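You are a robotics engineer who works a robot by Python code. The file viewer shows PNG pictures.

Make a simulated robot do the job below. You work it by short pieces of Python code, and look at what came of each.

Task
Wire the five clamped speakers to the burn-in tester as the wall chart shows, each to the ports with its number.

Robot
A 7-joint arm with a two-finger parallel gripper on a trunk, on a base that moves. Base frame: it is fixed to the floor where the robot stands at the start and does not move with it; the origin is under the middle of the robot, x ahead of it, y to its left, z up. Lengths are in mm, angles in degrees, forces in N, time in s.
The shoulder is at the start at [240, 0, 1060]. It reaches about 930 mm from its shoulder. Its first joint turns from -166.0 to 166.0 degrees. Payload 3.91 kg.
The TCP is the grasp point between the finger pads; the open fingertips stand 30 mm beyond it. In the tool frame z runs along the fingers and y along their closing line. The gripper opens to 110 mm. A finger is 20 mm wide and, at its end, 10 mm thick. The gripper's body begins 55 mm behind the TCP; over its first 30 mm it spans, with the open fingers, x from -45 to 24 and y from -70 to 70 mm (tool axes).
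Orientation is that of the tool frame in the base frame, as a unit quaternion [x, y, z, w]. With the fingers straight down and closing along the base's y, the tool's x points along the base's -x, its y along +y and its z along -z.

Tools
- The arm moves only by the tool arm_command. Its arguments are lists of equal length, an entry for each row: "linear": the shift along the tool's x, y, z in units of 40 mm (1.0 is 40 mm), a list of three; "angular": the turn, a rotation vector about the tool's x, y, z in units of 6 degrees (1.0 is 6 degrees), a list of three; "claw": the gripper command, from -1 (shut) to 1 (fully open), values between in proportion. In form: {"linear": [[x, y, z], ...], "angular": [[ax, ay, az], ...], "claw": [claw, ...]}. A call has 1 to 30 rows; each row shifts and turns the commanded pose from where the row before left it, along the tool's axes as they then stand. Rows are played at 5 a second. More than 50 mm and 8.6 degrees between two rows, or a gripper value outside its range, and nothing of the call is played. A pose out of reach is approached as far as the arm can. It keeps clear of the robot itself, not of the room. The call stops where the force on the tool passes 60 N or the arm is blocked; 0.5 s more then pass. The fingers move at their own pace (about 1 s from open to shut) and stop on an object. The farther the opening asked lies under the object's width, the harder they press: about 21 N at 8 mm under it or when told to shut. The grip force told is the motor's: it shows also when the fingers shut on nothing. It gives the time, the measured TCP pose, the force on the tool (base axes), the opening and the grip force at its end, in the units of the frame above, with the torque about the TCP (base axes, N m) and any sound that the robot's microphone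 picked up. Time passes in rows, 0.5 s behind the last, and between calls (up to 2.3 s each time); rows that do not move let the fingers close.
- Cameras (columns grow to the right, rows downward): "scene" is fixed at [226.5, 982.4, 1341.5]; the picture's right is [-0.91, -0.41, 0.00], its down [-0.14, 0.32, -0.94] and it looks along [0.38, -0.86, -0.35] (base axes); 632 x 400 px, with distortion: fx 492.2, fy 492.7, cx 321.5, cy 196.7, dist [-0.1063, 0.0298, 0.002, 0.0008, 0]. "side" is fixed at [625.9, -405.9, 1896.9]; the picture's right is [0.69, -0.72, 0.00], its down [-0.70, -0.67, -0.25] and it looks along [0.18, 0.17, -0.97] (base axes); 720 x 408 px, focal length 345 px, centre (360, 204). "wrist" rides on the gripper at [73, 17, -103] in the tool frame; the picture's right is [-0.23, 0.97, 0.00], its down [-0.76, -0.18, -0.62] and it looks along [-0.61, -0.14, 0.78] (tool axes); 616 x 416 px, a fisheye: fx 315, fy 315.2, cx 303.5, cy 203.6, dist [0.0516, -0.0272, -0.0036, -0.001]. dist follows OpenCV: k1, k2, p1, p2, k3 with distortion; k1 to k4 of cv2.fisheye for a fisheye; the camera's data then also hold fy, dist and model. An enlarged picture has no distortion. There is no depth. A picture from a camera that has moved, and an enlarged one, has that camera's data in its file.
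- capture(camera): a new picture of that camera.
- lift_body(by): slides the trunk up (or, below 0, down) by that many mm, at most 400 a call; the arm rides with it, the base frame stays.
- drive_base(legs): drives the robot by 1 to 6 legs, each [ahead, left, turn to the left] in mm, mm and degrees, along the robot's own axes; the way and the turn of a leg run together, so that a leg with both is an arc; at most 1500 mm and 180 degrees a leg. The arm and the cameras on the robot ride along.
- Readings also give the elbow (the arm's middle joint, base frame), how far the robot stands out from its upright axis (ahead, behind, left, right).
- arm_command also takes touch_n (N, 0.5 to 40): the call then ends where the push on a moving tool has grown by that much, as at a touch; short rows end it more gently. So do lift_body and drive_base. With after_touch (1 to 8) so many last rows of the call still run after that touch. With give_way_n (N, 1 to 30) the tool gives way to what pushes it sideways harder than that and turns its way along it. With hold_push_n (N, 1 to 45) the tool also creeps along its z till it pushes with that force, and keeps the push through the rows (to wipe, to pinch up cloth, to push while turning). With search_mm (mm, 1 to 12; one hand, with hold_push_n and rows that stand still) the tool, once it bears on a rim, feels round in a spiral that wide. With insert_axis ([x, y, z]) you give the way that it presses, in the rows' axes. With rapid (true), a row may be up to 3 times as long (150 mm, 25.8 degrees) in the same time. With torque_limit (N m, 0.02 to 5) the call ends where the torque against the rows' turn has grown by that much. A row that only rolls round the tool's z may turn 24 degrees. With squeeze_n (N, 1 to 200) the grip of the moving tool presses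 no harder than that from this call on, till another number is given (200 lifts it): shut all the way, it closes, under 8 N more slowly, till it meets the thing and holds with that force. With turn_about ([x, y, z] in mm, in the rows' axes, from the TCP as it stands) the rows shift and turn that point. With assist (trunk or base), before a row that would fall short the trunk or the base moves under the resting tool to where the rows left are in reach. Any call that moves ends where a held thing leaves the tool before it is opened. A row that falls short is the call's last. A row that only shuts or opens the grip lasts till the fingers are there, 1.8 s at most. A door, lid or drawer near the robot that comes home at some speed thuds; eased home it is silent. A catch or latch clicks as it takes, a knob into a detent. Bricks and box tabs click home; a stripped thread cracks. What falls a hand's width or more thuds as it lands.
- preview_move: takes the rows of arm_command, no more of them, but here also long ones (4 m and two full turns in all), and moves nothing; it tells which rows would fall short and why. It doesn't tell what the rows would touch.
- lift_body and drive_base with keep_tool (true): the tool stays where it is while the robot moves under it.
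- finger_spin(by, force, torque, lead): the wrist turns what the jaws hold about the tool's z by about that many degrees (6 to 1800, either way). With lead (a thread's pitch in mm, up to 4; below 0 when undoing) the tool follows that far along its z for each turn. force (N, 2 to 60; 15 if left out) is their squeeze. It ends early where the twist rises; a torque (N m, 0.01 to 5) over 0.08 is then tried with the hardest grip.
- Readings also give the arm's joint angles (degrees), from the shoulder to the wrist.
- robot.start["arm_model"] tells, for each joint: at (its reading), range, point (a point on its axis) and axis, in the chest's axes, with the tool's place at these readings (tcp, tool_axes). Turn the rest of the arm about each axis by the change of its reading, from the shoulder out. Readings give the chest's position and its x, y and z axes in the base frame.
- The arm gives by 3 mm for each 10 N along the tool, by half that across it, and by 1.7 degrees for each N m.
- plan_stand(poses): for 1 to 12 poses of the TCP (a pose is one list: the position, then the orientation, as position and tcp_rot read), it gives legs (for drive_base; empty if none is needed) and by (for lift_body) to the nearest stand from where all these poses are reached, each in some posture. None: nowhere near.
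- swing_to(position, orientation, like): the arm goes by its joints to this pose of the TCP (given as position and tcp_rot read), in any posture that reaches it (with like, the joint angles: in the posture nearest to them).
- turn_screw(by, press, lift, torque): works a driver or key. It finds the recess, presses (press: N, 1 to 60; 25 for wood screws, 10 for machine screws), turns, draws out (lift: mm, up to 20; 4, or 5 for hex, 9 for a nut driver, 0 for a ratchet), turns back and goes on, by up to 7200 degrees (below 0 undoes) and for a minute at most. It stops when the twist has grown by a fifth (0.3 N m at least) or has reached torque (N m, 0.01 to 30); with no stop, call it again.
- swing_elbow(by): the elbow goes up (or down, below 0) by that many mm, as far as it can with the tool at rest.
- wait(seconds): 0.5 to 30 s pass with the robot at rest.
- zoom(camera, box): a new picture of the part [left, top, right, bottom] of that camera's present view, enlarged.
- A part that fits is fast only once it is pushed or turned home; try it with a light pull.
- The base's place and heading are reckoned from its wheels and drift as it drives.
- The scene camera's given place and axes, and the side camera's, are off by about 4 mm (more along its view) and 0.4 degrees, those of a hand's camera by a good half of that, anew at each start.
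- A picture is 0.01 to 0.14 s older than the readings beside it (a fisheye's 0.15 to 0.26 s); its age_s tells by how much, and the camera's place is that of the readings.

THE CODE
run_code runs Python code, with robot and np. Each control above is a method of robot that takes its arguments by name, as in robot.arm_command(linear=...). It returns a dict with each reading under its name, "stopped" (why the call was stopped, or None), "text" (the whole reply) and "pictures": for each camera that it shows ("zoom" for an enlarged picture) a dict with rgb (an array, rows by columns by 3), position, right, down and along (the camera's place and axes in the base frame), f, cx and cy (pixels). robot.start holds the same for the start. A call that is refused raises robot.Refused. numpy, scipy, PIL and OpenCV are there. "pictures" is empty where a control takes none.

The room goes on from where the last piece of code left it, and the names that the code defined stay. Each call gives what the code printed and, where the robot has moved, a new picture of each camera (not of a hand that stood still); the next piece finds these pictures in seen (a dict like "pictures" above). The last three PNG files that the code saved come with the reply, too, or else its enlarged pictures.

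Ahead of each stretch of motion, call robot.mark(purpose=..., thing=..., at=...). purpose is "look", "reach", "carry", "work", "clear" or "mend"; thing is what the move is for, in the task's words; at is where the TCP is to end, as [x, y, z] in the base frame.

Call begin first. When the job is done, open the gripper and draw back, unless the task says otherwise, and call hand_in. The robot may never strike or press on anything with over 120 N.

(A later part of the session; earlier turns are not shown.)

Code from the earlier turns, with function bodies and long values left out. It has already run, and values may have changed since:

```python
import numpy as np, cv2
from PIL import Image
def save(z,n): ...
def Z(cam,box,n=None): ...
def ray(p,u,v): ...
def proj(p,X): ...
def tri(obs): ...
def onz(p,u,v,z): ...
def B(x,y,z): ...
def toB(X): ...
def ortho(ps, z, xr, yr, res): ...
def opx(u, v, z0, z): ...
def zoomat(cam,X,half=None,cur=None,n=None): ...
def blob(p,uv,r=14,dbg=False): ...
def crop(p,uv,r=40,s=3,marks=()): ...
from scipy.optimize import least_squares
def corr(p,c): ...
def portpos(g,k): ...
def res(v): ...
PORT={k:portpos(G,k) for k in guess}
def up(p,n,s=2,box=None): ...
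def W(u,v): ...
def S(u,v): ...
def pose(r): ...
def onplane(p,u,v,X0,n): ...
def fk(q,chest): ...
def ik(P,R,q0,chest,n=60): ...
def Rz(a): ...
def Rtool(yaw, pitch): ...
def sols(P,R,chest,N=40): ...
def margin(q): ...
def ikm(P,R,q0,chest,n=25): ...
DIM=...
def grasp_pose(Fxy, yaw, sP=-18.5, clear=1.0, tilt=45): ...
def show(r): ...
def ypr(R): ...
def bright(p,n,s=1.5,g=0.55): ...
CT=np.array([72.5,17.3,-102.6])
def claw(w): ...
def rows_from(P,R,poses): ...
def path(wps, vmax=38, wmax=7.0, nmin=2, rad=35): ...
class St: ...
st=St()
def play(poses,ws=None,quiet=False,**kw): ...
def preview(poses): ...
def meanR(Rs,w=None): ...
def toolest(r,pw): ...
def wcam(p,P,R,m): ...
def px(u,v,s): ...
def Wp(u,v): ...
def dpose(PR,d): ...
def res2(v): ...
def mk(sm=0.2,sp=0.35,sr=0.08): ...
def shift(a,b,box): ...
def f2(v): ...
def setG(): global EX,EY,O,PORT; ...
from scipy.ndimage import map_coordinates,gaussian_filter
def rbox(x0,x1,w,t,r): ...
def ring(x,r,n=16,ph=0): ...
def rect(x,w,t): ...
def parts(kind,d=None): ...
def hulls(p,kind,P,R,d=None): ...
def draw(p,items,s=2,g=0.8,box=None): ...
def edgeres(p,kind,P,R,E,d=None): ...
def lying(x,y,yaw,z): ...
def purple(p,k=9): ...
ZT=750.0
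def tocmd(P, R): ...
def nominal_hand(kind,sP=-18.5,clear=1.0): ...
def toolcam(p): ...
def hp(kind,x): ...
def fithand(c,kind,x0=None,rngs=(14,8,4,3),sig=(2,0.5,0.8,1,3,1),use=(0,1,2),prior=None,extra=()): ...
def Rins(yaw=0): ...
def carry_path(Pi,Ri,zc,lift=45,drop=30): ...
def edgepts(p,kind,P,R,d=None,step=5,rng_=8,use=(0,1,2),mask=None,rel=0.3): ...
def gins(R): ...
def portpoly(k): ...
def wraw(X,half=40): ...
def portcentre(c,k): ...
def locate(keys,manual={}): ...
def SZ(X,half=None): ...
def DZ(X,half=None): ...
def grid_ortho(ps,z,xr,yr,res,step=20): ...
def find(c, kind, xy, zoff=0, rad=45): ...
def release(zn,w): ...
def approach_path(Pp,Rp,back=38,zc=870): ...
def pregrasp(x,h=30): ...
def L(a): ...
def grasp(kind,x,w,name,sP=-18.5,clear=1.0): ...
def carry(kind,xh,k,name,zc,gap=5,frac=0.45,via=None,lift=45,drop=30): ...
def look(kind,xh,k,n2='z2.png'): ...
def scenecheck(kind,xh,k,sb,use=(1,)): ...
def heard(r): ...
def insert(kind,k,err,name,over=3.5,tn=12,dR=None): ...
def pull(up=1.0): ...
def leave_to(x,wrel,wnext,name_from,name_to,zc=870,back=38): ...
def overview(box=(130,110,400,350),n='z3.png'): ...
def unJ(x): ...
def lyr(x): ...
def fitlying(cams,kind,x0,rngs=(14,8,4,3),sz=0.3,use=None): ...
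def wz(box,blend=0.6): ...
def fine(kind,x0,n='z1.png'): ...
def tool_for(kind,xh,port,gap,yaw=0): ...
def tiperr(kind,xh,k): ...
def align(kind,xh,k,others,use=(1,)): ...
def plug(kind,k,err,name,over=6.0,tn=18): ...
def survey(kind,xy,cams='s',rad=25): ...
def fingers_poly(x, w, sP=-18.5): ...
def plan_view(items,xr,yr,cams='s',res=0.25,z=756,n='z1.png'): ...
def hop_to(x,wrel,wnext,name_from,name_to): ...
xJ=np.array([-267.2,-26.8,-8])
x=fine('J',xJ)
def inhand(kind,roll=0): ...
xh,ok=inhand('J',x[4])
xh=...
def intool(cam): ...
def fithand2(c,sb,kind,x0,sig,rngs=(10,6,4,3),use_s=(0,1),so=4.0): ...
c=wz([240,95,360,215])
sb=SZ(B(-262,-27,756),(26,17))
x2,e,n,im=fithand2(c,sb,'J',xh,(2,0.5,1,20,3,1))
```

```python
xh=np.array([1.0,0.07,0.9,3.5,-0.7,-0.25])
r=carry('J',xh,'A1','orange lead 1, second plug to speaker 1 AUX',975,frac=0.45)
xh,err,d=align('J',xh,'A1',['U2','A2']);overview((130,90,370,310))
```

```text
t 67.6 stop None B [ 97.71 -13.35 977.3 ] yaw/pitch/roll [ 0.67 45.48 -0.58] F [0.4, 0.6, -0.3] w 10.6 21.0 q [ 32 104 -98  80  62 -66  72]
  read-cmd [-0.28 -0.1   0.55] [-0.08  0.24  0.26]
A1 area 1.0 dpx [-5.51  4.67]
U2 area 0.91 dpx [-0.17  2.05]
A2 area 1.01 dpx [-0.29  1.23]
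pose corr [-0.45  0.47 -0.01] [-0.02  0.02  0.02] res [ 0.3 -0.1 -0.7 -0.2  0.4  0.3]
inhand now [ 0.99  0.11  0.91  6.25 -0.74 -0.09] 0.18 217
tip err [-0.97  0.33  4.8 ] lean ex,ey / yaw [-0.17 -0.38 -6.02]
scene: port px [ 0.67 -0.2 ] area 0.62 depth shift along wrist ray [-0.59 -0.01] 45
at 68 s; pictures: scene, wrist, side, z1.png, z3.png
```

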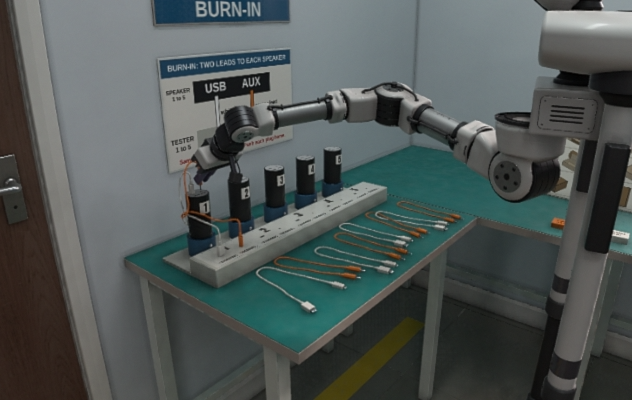

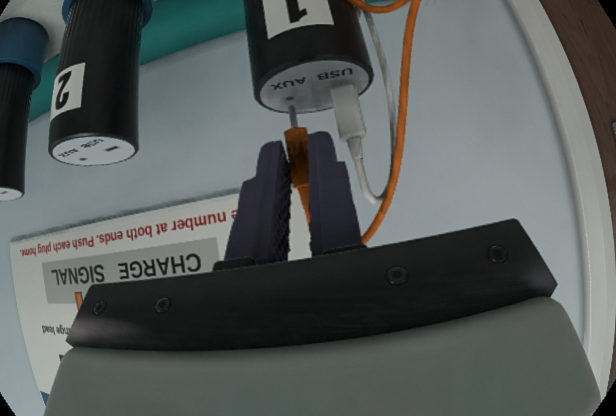

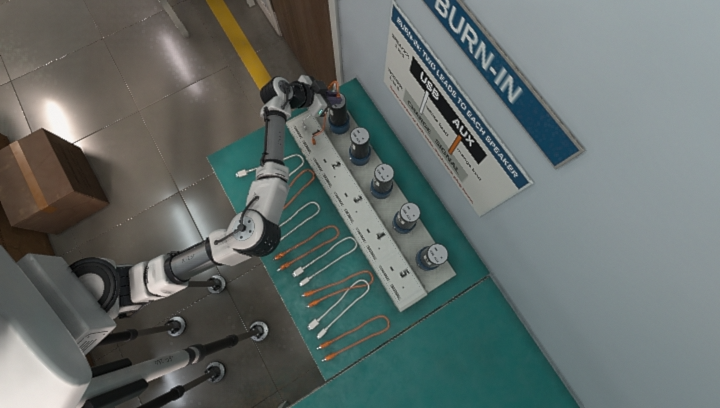

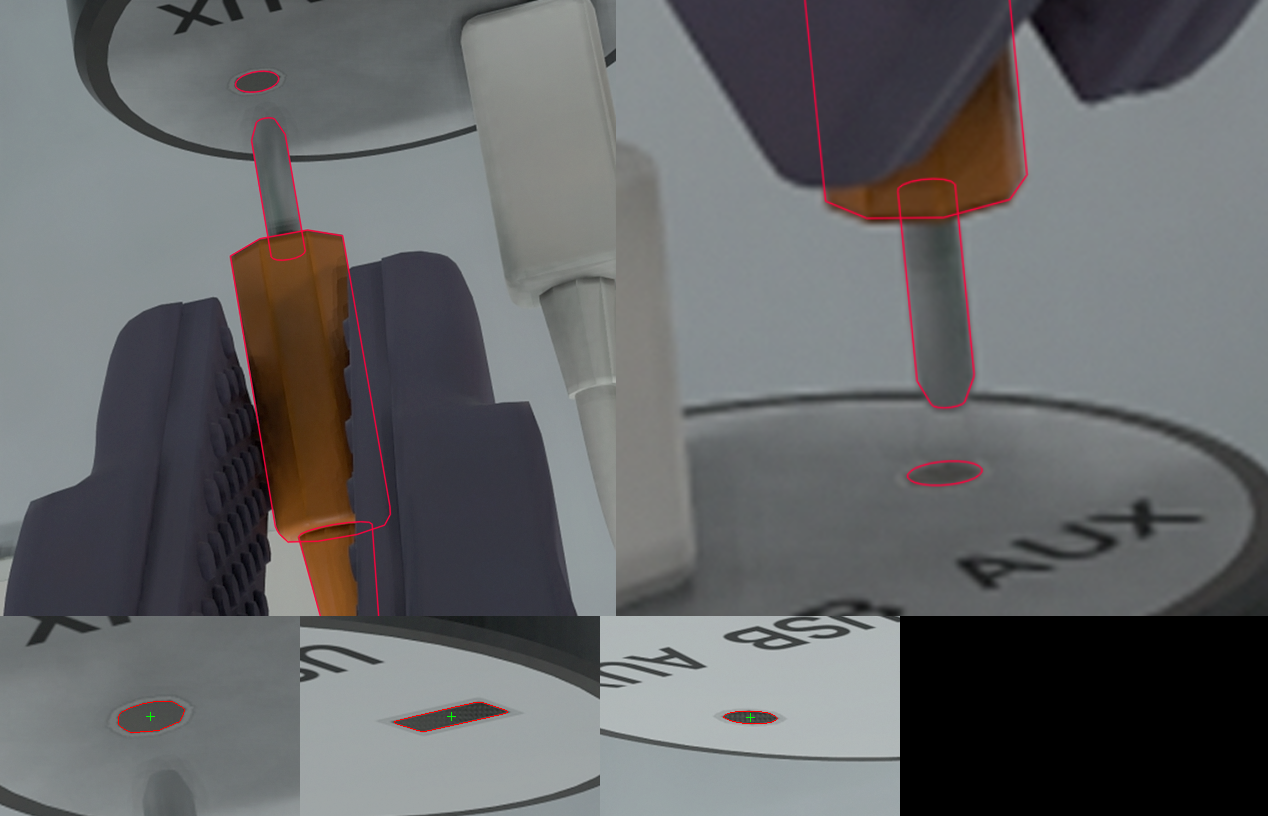

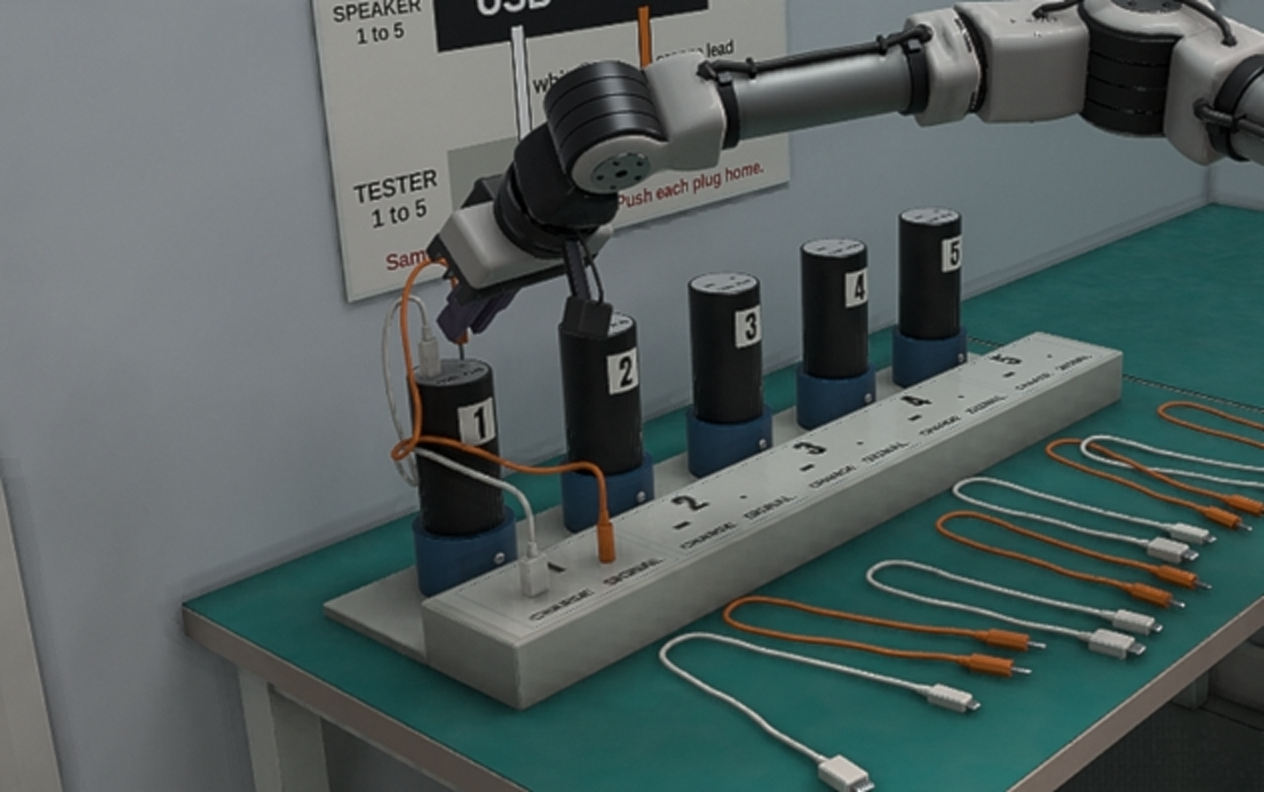

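```python
def comb(err,d,w=0.7): return err+w*d[0]*np.array([0.92,-0.11,-0.37])
r=plug('J','A1',comb(err,d),'orange lead 1, second plug into speaker 1 AUX')
xA,im=survey('A',(-262,20));Image.fromarray(im).save('z1.png')
```

```text
t 70.0 stop None B [ 97.8  -12.92 958.3 ] yaw/pitch/roll [ 0.56 46.34 -0.43] F [0.9, 0.8, 8.2] w 10.6 21.2 q [  32  103 -100   80   60  -64   74]
  read-cmd [-1.54  0.71  6.21] [-0.19 -0.62  0.26]
['heard: snap']
t 70.9 stop None B [ 99.72 -13.14 957.6 ] yaw/pitch/roll [ 0.58 45.48 -0.66] F [-2.6, -0.8, -2.1] w 10.6 20.7 q [  31  103 -100   80   61  -65   73]
  read-cmd [ 0.38  0.5  -1.49] [-0.14  0.25  0.11]
[] mean [-2.5, -0.41, -1.27]
A at [-277.11   22.39  -10.38  755.     -0.75] 0.16 111
at 71 s; pictures: scene, wrist, side, z2.png, z1.png
```

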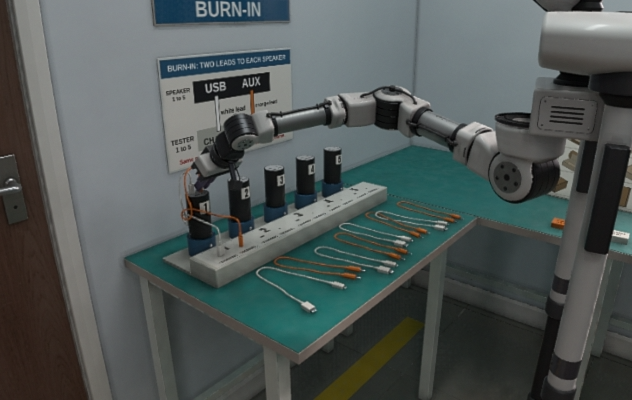

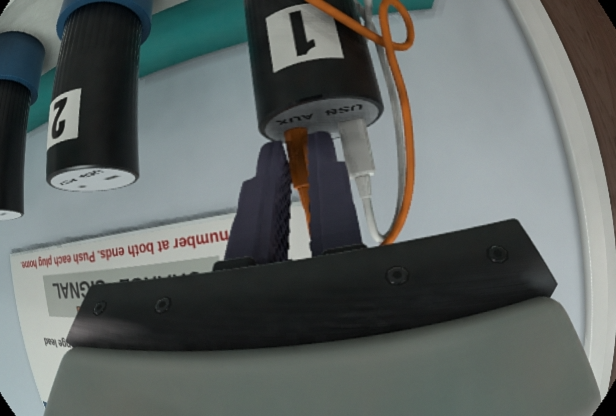

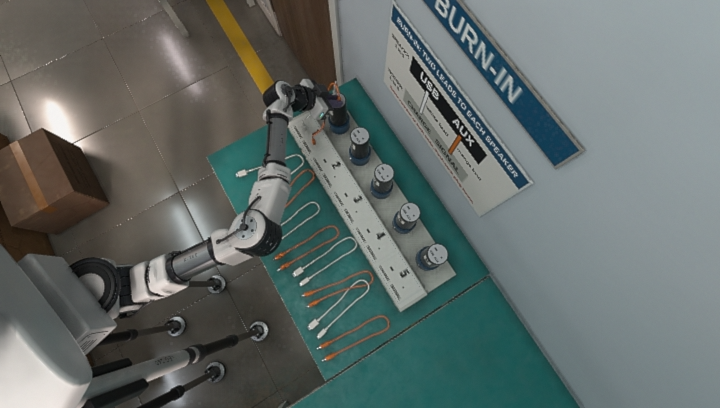

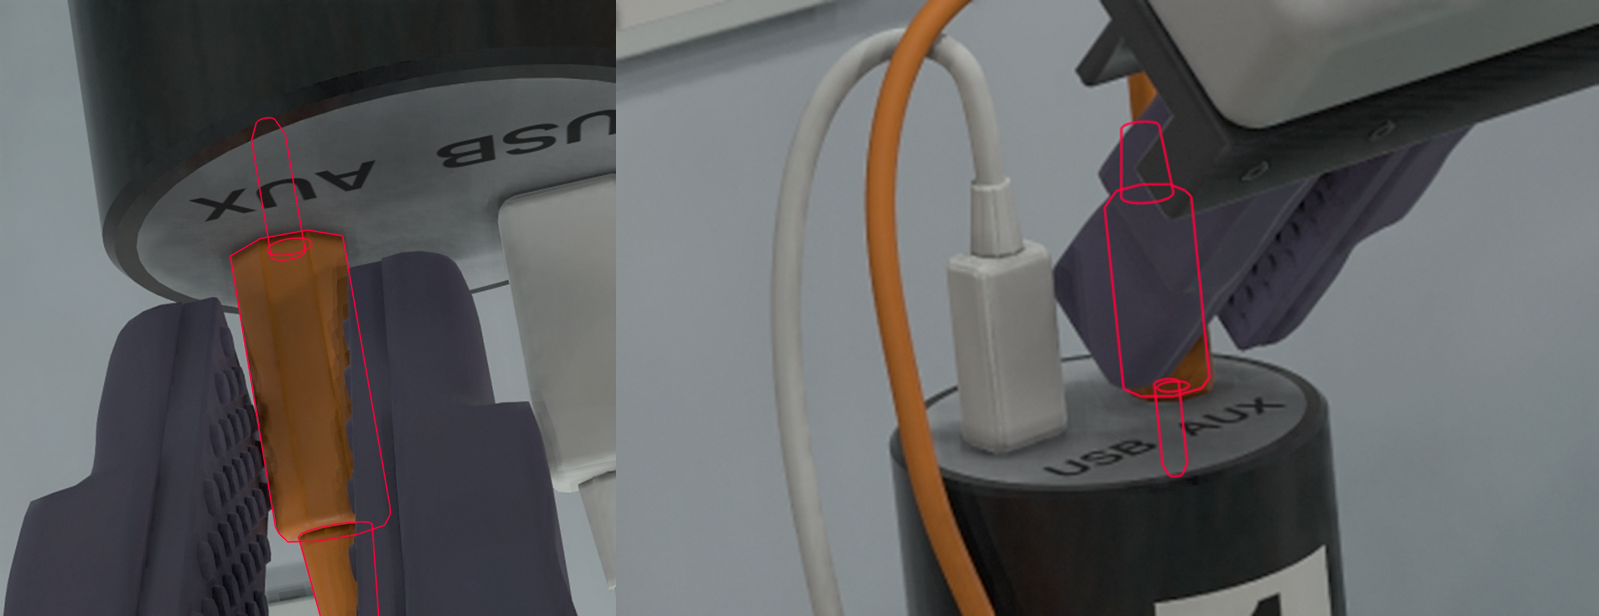

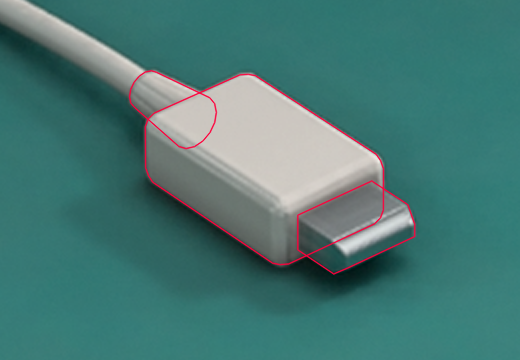

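```python
P=st.P+[0,0,1.0];r=play([(P,st.R)]*3,0);print(r.get('mean force'),heard(r))
def pull(up=1.8):
    b=st.P.copy();ps=[(np.r_[b[:2],z],st.R) for z in ((b[2]+st.zh+up)/2,st.zh+up,st.zh+up,st.zh+up)]
    r=play(ps,0);print(heard(r),'mean',r.get('mean force'));return r
if r['mean force'][2]<-2.5:
    r=leave_to(xA,17,29,'orange lead 1, second plug','white lead 2, USB-A plug',zc=950)
    x=fine('A',xA);overview()
```

```text
t 71.6 stop None B [ 99.72 -13.14 957.6 ] yaw/pitch/roll [ 0.58 45.48 -0.66] F [-1.0, -0.1, -3.6] w 10.6 20.9 q [  32  103 -100   80   62  -65   73]
  read-cmd [ 0.38  0.5  -2.49] [-0.14  0.25  0.11]
[-0.98, -0.54, -3.86] []
released 16.9 [0.1, -0.4, -0.4] []
t 76.6 stop None B [-247.51   14.66  808.9 ] yaw/pitch/roll [-10.52 -44.92  -0.08] F [-0.1, 0.0, -0.7] w 28.9 0.0 q [ 36  79 -94  91 123 -93  81]
  read-cmd [-2.5  -1.84 -0.38] [-0.08 -0.05 -0.09]
[]
fine [-275.49   22.28  -10.23  754.76    0.58] 0.25 320 moved [ 1.62 -0.11  0.15]
at 77 s; pictures: scene, wrist, side, z1.png, z3.png
```

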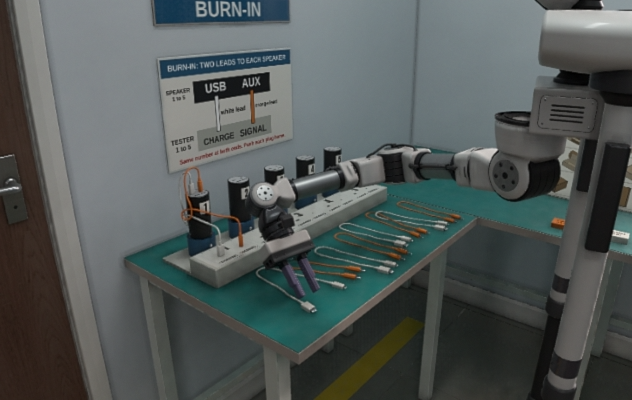

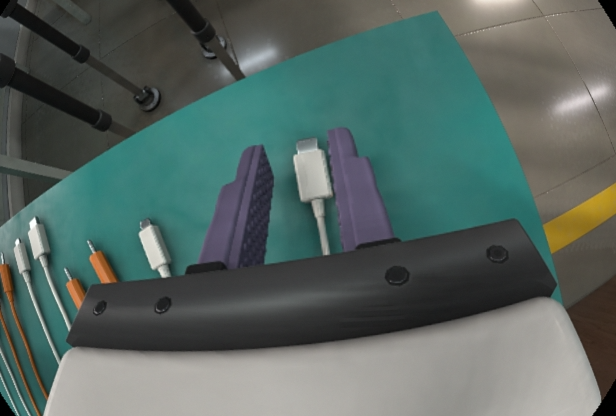

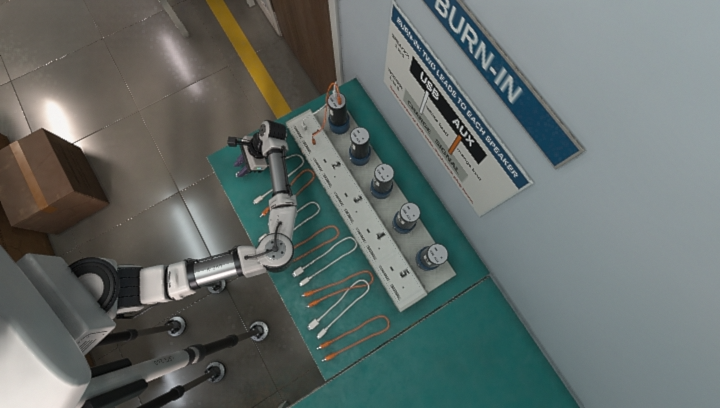

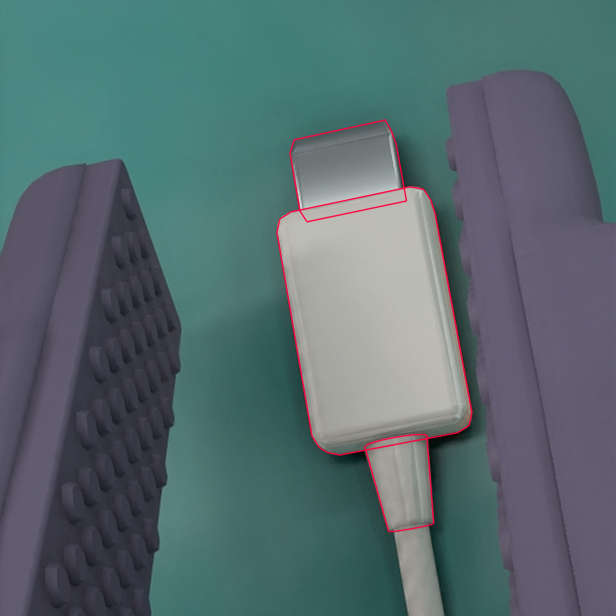

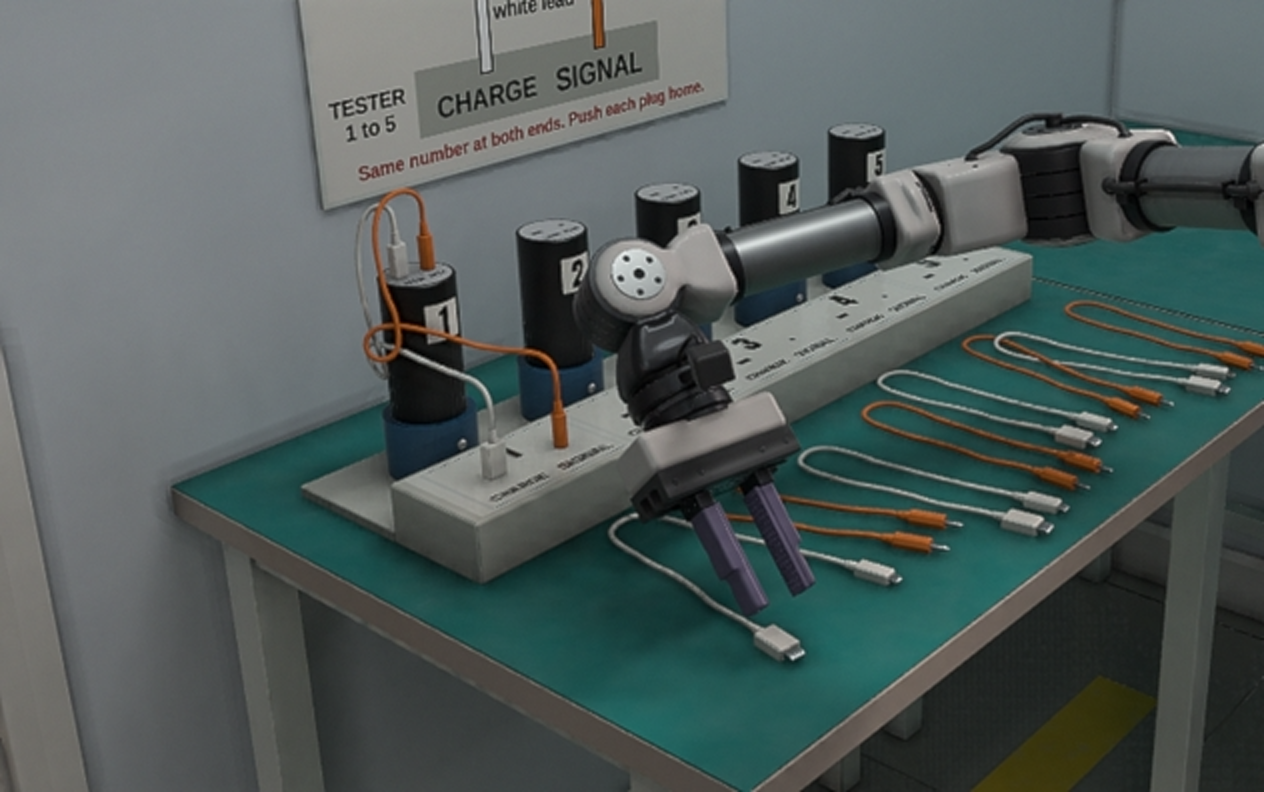

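```python
def grasp(kind,x,w,name,sP=-18.5,clear=1.0):
    Pg,Rg=grasp_pose(B(x[0],x[1],0),x[2],sP=sP,clear=clear);Pc,Rc=tocmd(Pg,Rg);print('move',toB(Pc)-toB(st.P))
    robot.mark(purpose='reach',thing=name,at=L(Pg))
    ps=path([(st.P,st.R),(Pc,Rc)],vmax=12)
    return play(ps+[ps[-1]]*5,[w]*(len(ps)+1)+[0]*4)
def inhand(kind,roll=0):
    c=wz([240,95,360,215]);sig=(2,0.5,0.8,20 if kind=='J' else 2,0.3,0.5)
    xh,e,n=fithand(c,kind,x0=[0.5,0,0,roll*0.7 if kind=='J' else 0,0,0],sig=sig,rngs=(14,8,4,3,3))
    Ph,Rh=hp(kind,xh);Pw,Rw=st.Pa+st.Ra@Ph,st.Ra@Rh
    sb=SZ(Pw-8*Rw[:,0],(26,17))
    x2,e2,n2,im=fithand2(c,sb,kind,xh,(2,0.5,0.8,sig[3],1.0,0.5));Image.fromarray(im).save('z2.png')
    print('inhand',xh,round(e,2),n,'| two cams',x2,round(e2,2),n2,'| plug',toB(Pw),'tool',ypr(st.Ra))
    ok=e<1.0 and n>120 and abs(Pw[2]-ZT-DIM[kind]['t']/2)<2.5 and abs(xh[0])<3 and abs(st.r['gripper_width']-DIM[kind]['w']+0.7)<1.2 and abs(x2[4])<2.5
    xh=xh.copy()
    # weigh the size-based depth against the table contact
    dz=0.35*(ZT+DIM[kind]['t']/2+(0.2 if kind=='J' else 0)-Pw[2]);xh[2]+=dz;xh[0]-=0.27*dz
    if kind!='J': xh[3]*=0.5
    return xh,ok
def pick_carry(kind,x,w,k,others,name,to,zc,frac=0.45,clear=0.8,box=(130,110,400,350),via=None):
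    global xh,err,d
    r=grasp(kind,x,w,name,clear=clear)
    xh,ok=inhand(kind,x[4])
    if not ok or r['stopped']: print('CHECK FAILED');return
    r=carry(kind,xh,k,name+' to '+to,zc,frac=frac,via=via)
    if r is None or r['stopped']: return
    print(heard(r));xh,err,d=align(kind,xh,k,others);overview(box)
pick_carry('A',x,29,'C2',['S2','C3'],'white lead 2, USB-A plug','CHARGE 2',895)
```

```text
move [  2.56   0.94 -30.32]
t 79.2 stop None B [-243.26   16.6   779.4 ] yaw/pitch/roll [ -9.87 -45.05   0.05] F [-0.1, 0.7, 1.5] w 17.0 20.7 q [ 35  77 -97  88 121 -92  78]
  read-cmd [-0.82 -0.84  0.43] [-0.05 -0.06  0.29]
inhand [ 1.68 -0.17 -0.24  1.05  0.65 -0.45] 0.43 272 | two cams [ 1.71 -0.18 -0.31  0.26  0.5  -0.5   1.06  0.9 ] 0.41 [255, 86] | plug [-276.3    23.1   754.92] tool [ -9.93 -45.01   0.03]
t 83.3 stop None B [ -23.81 -106.37  848.6 ] yaw/pitch/roll [ 0.94 44.47 -0.81] F [-0.2, 0.2, -0.2] w 17.0 20.9 q [  52   98 -106  113   44  -67   91]
  read-cmd [0.29 0.75 0.05] [-0.16 -0.09 -0.15]
[]
C2 area 0.93 dpx [-0.03 12.44]
S2 area 1.1 dpx [ 4.93 10.8 ]
C3 area 0.91 dpx [4.24 6.35]
pose corr [-0.76  0.16 -0.5 ] [0.01 0.02 0.06] res [ 0.6  0.1 -1.  -0.4  0.4  0.2]
inhand now [ 1.66 -0.16 -0.17  0.58  0.55 -0.32] 0.43 229
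tip err [-0.57  0.54  4.91] lean ex,ey / yaw [ 0.02 -0.26 -0.09]
scene: port px [-0.56 -0.47] area 0.9 depth shift along wrist ray [ 0.17 -2.31] 35
at 83 s; pictures: scene, wrist, side, z2.png, z1.png, z3.png
```

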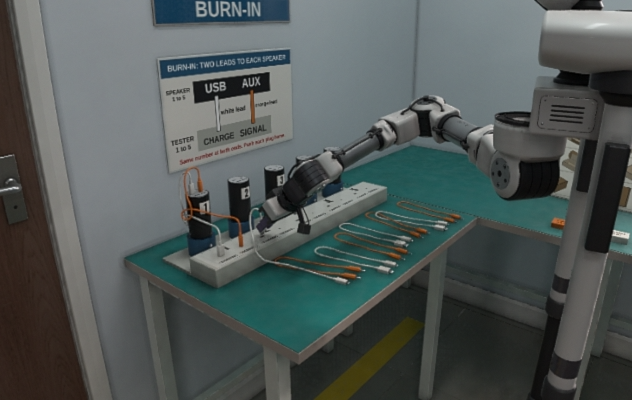

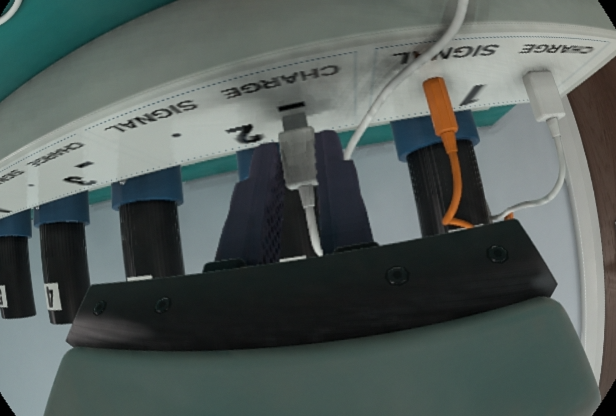

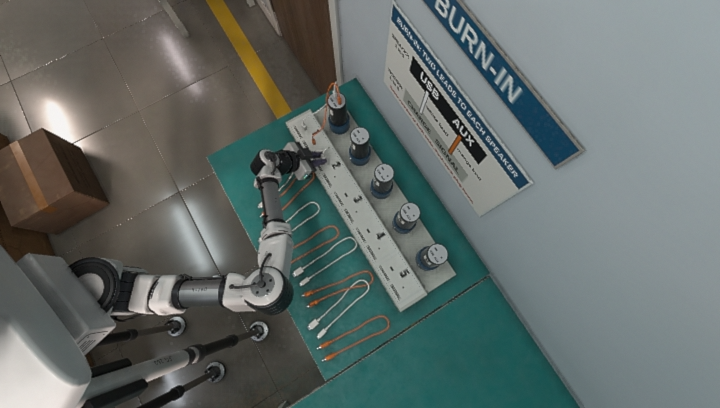

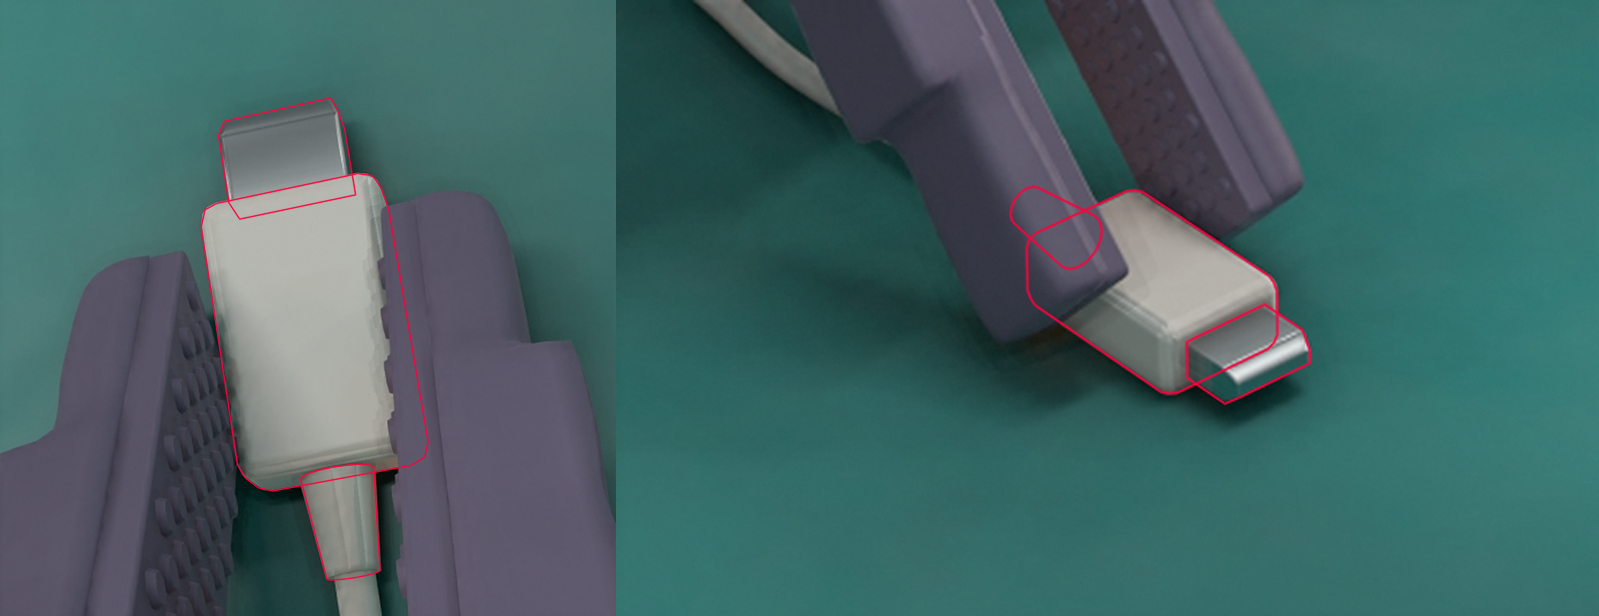

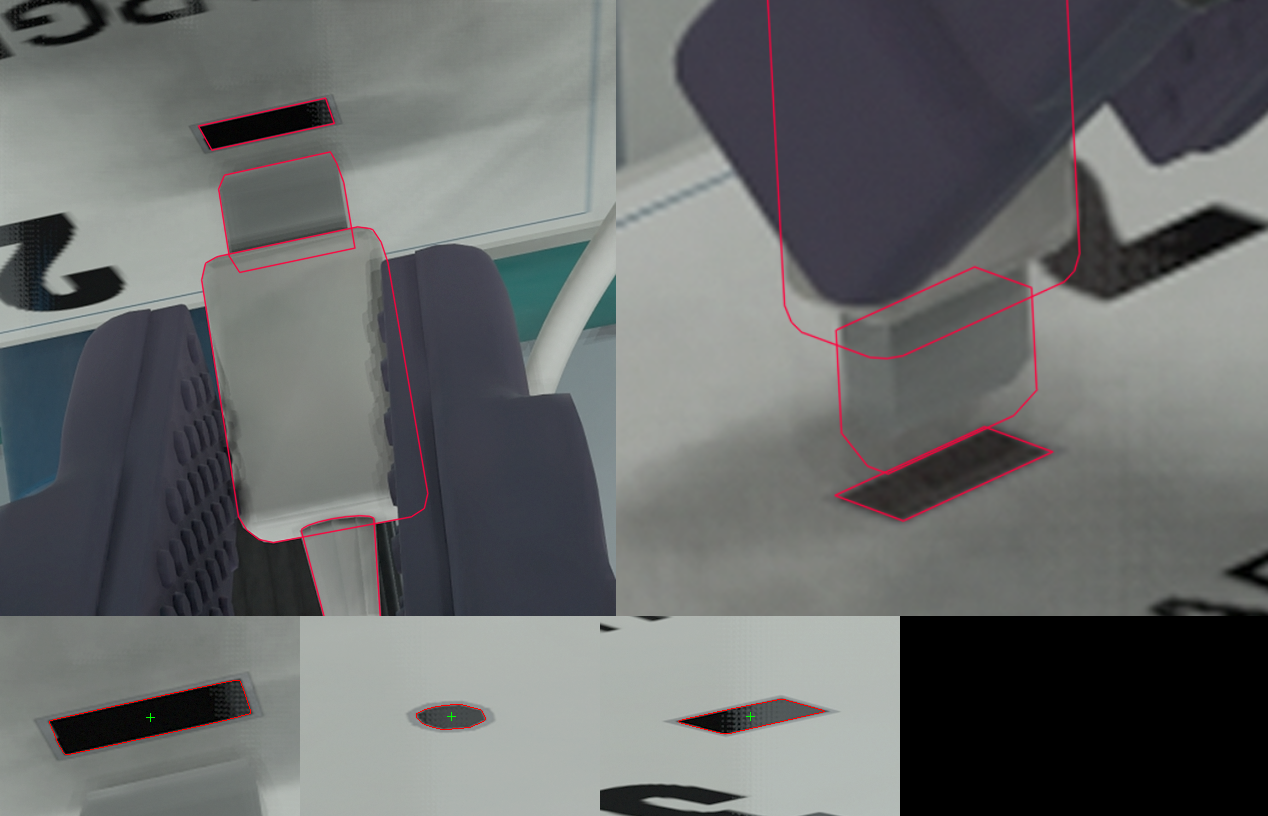

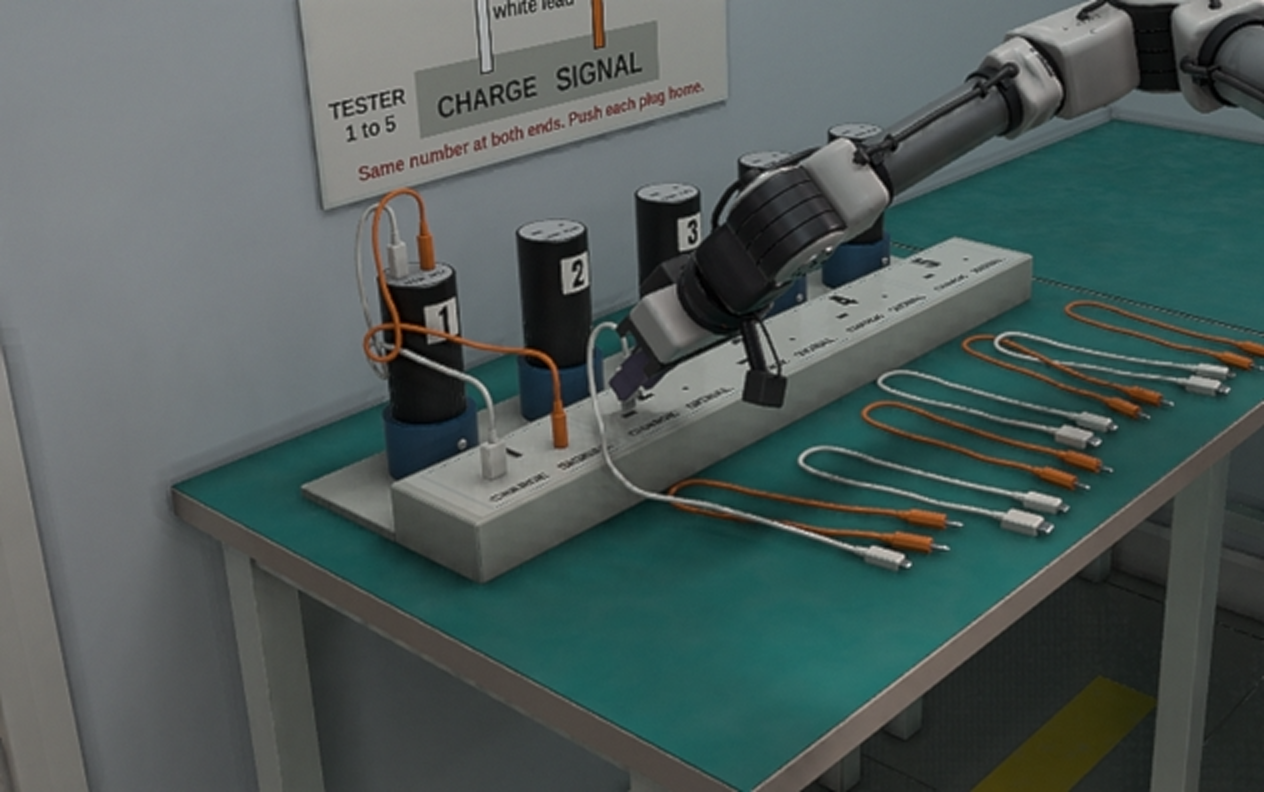

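```python
def scenecheck(kind,xh,k,sb,use=(1,)):
    uv,ar,h=portcentre(sb,k);q=dict(sb);o=uv-proj(sb,PORT[k])[0];q['cx']+=o[0];q['cy']+=o[1]
    Ph,Rh=hp(kind,xh);Pw,Rw=st.Pa+st.Ra@Ph,st.Ra@Rh
    rayd=Pw-(st.Pa+st.Ra@CT);rayd/=np.linalg.norm(rayd);d=np.zeros(1);m=purple(q,7)
    m|=np.arange(m.shape[0])[:,None]>proj(q,Pw+Rw[:,0]*(DIM[kind]['m']-3))[0][1]
    for rg in(6,4,3):
        E=edgepts(q,kind,Pw+d[0]*rayd,Rw,step=2,rng_=rg,use=use,mask=m,rel=0.6)
        s=least_squares(lambda d:edgeres(q,kind,Pw+d[0]*rayd,Rw,E),d,loss='soft_l1');d=s.x
    print('scene: port px',o,'area',round(ar,2),'depth shift along wrist ray',d,len(E))
    u,v=uv;return draw(q,[(kind,Pw+d[0]*rayd,Rw),portpoly(k)],3,box=(u-90,v-130,u+90,v+40)),d
r=plug('A','C2',err+[0.1,0,0],'white lead 2, USB-A plug into CHARGE 2',over=5.5)
xC,im=survey('C',(-258,-122),rad=40);xJ,im2=survey('J',(-255,-165),rad=30);Image.fromarray(np.hstack([im,im2])).save('z3.png')
plan_view(fingers_poly(xC,23),(-320,-40),(-240,-20),res=0.3,z=753)
```

```text
t 85.2 stop None B [ -25.3  -107.79  834.2 ] yaw/pitch/roll [ 0.91 44.95 -0.49] F [-2.0, 0.8, 8.4] w 17.0 21.1 q [  52   96 -107  113   42  -67   92]
  read-cmd [-1.67 -0.13  5.06] [-0.05 -0.62  0.03]
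['heard: snap']
t 86.2 stop None B [ -22.62 -106.98  834.4 ] yaw/pitch/roll [ 1.03 43.83 -0.67] F [-0.9, -0.2, -7.8] w 17.0 21.3 q [  52   97 -107  112   44  -66   92]
  read-cmd [ 1.02  0.68 -2.04] [0.09 0.5  0.03]
[] mean [-0.02, 1.28, -5.54]
C at [-266.55 -115.39    6.8   754.5    15.67] 0.62 89
J at [-257.56 -184.62   18.59  755.74  -22.5 ] 0.13 91
at 86 s; pictures: scene, wrist, side, z2.png, z3.png, z1.png
```

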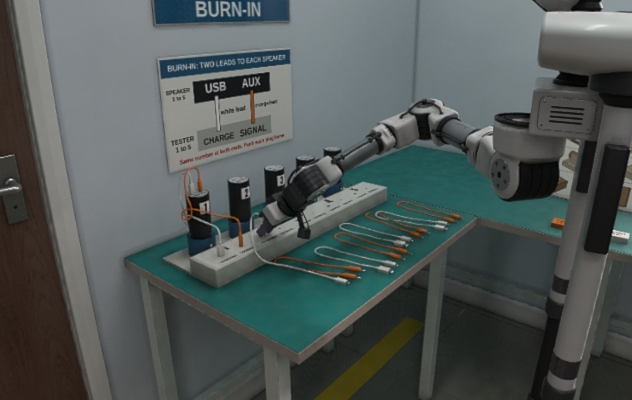

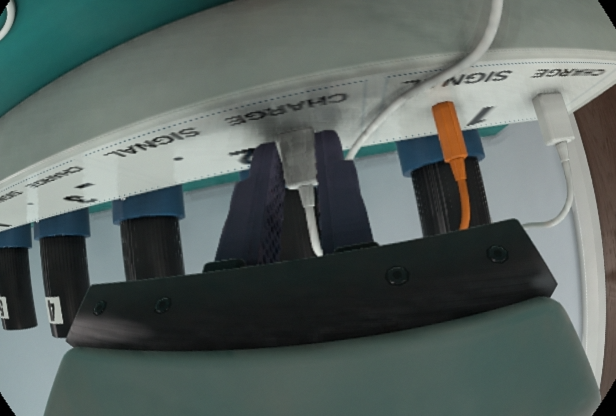

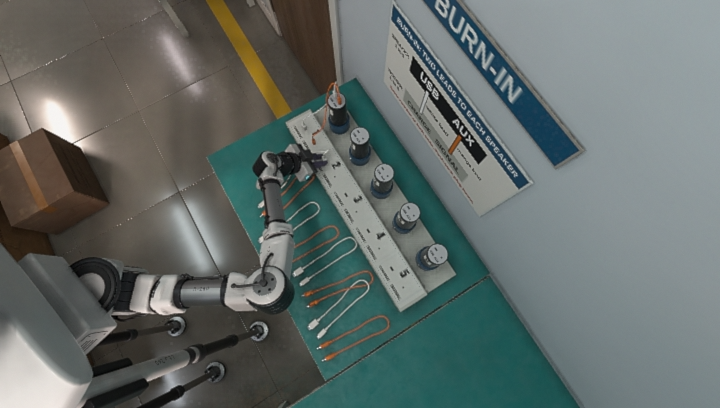

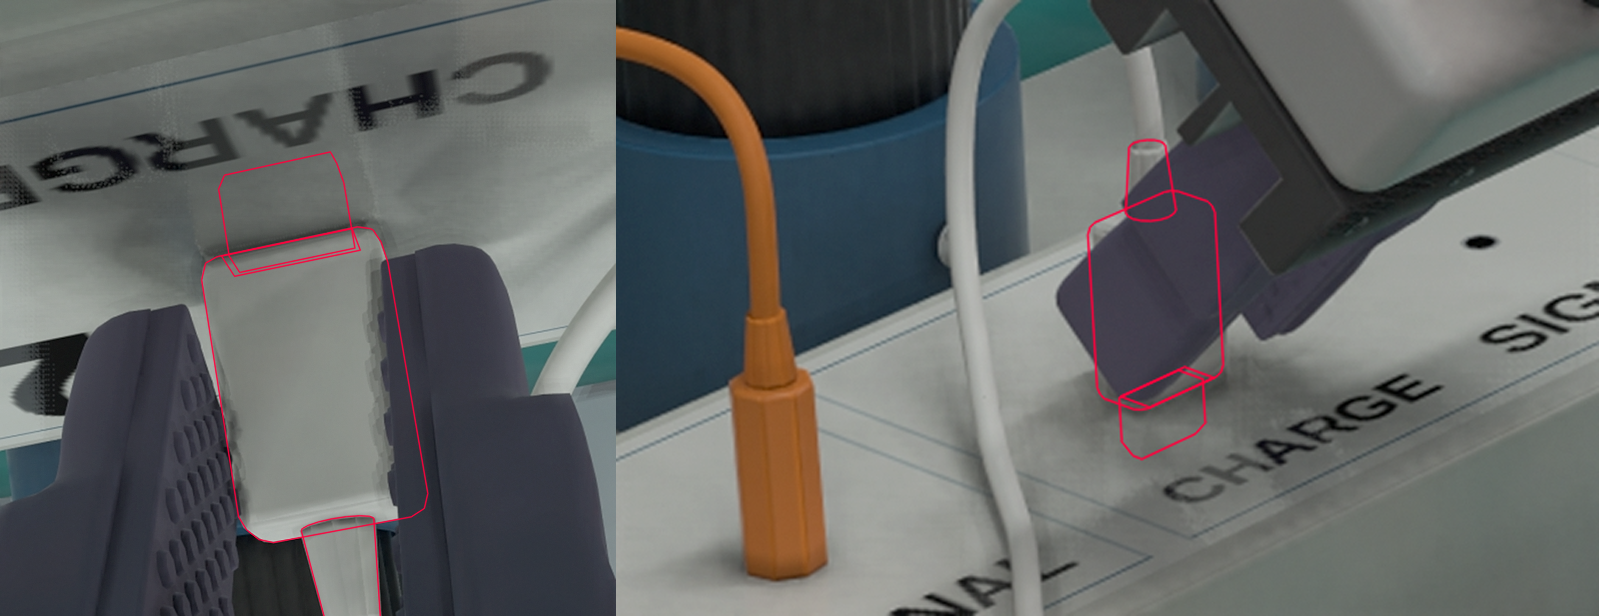

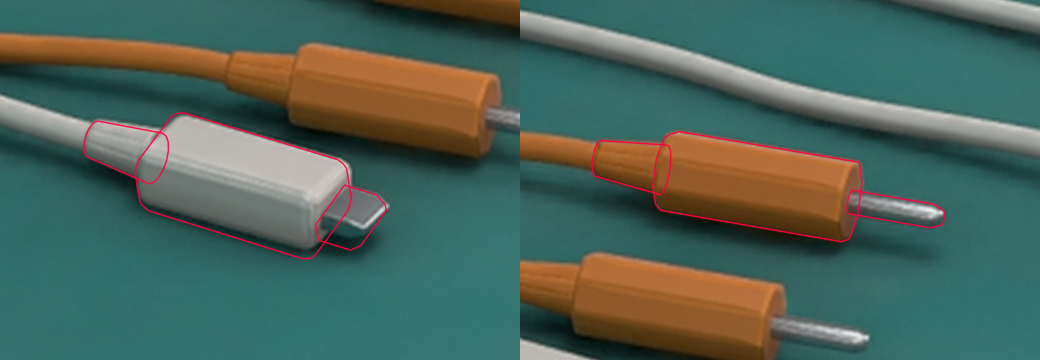

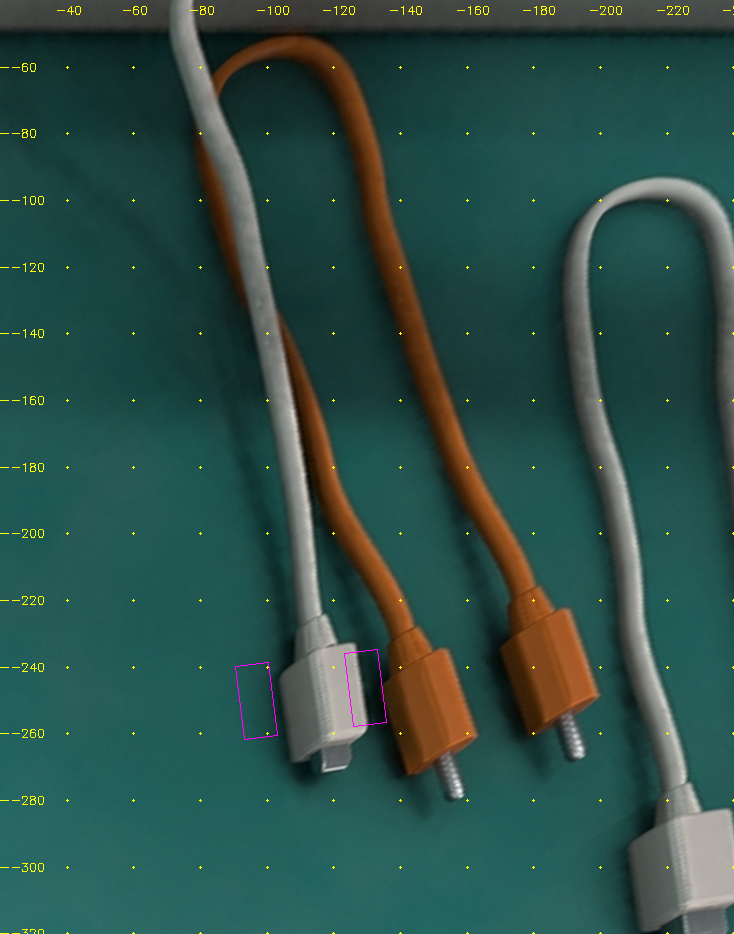

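```python
xJ,im2=survey('J',(-255,-144),rad=18)
r=leave_to(xC,27,20,'white lead 2, USB-A plug','white lead 2, USB-C plug',zc=870)
x=fine('C',xC)
c=wz([200,100,380,260])
Image.fromarray(draw(c,[('C',*lyr(x)),('J',*lyr(xJ))]+fingers_poly(x,20),2,box=(100,100,616,560))).save('z2.png');overview()
```

```text
J at [-269.37 -148.62   18.53  755.74  -22.67] 0.14 94
released 27.0 [0.3, 0.0, 0.0] []
t 90.9 stop None B [-233.99 -113.63  808.  ] yaw/pitch/roll [  6.87 -44.9   -0.15] F [0.0, 0.2, -0.3] w 19.8 0.0 q [  46   88 -104   95  124 -102   57]
  read-cmd [ 0.14 -2.1  -1.28] [-0.12 -0.09  0.19]
[]
fine [-267.01 -116.95    8.48  754.44    1.81] 0.22 186 moved [-0.47 -1.56  1.68]
at 91 s; pictures: scene, wrist, side, z1.png, z2.png, z3.png
```

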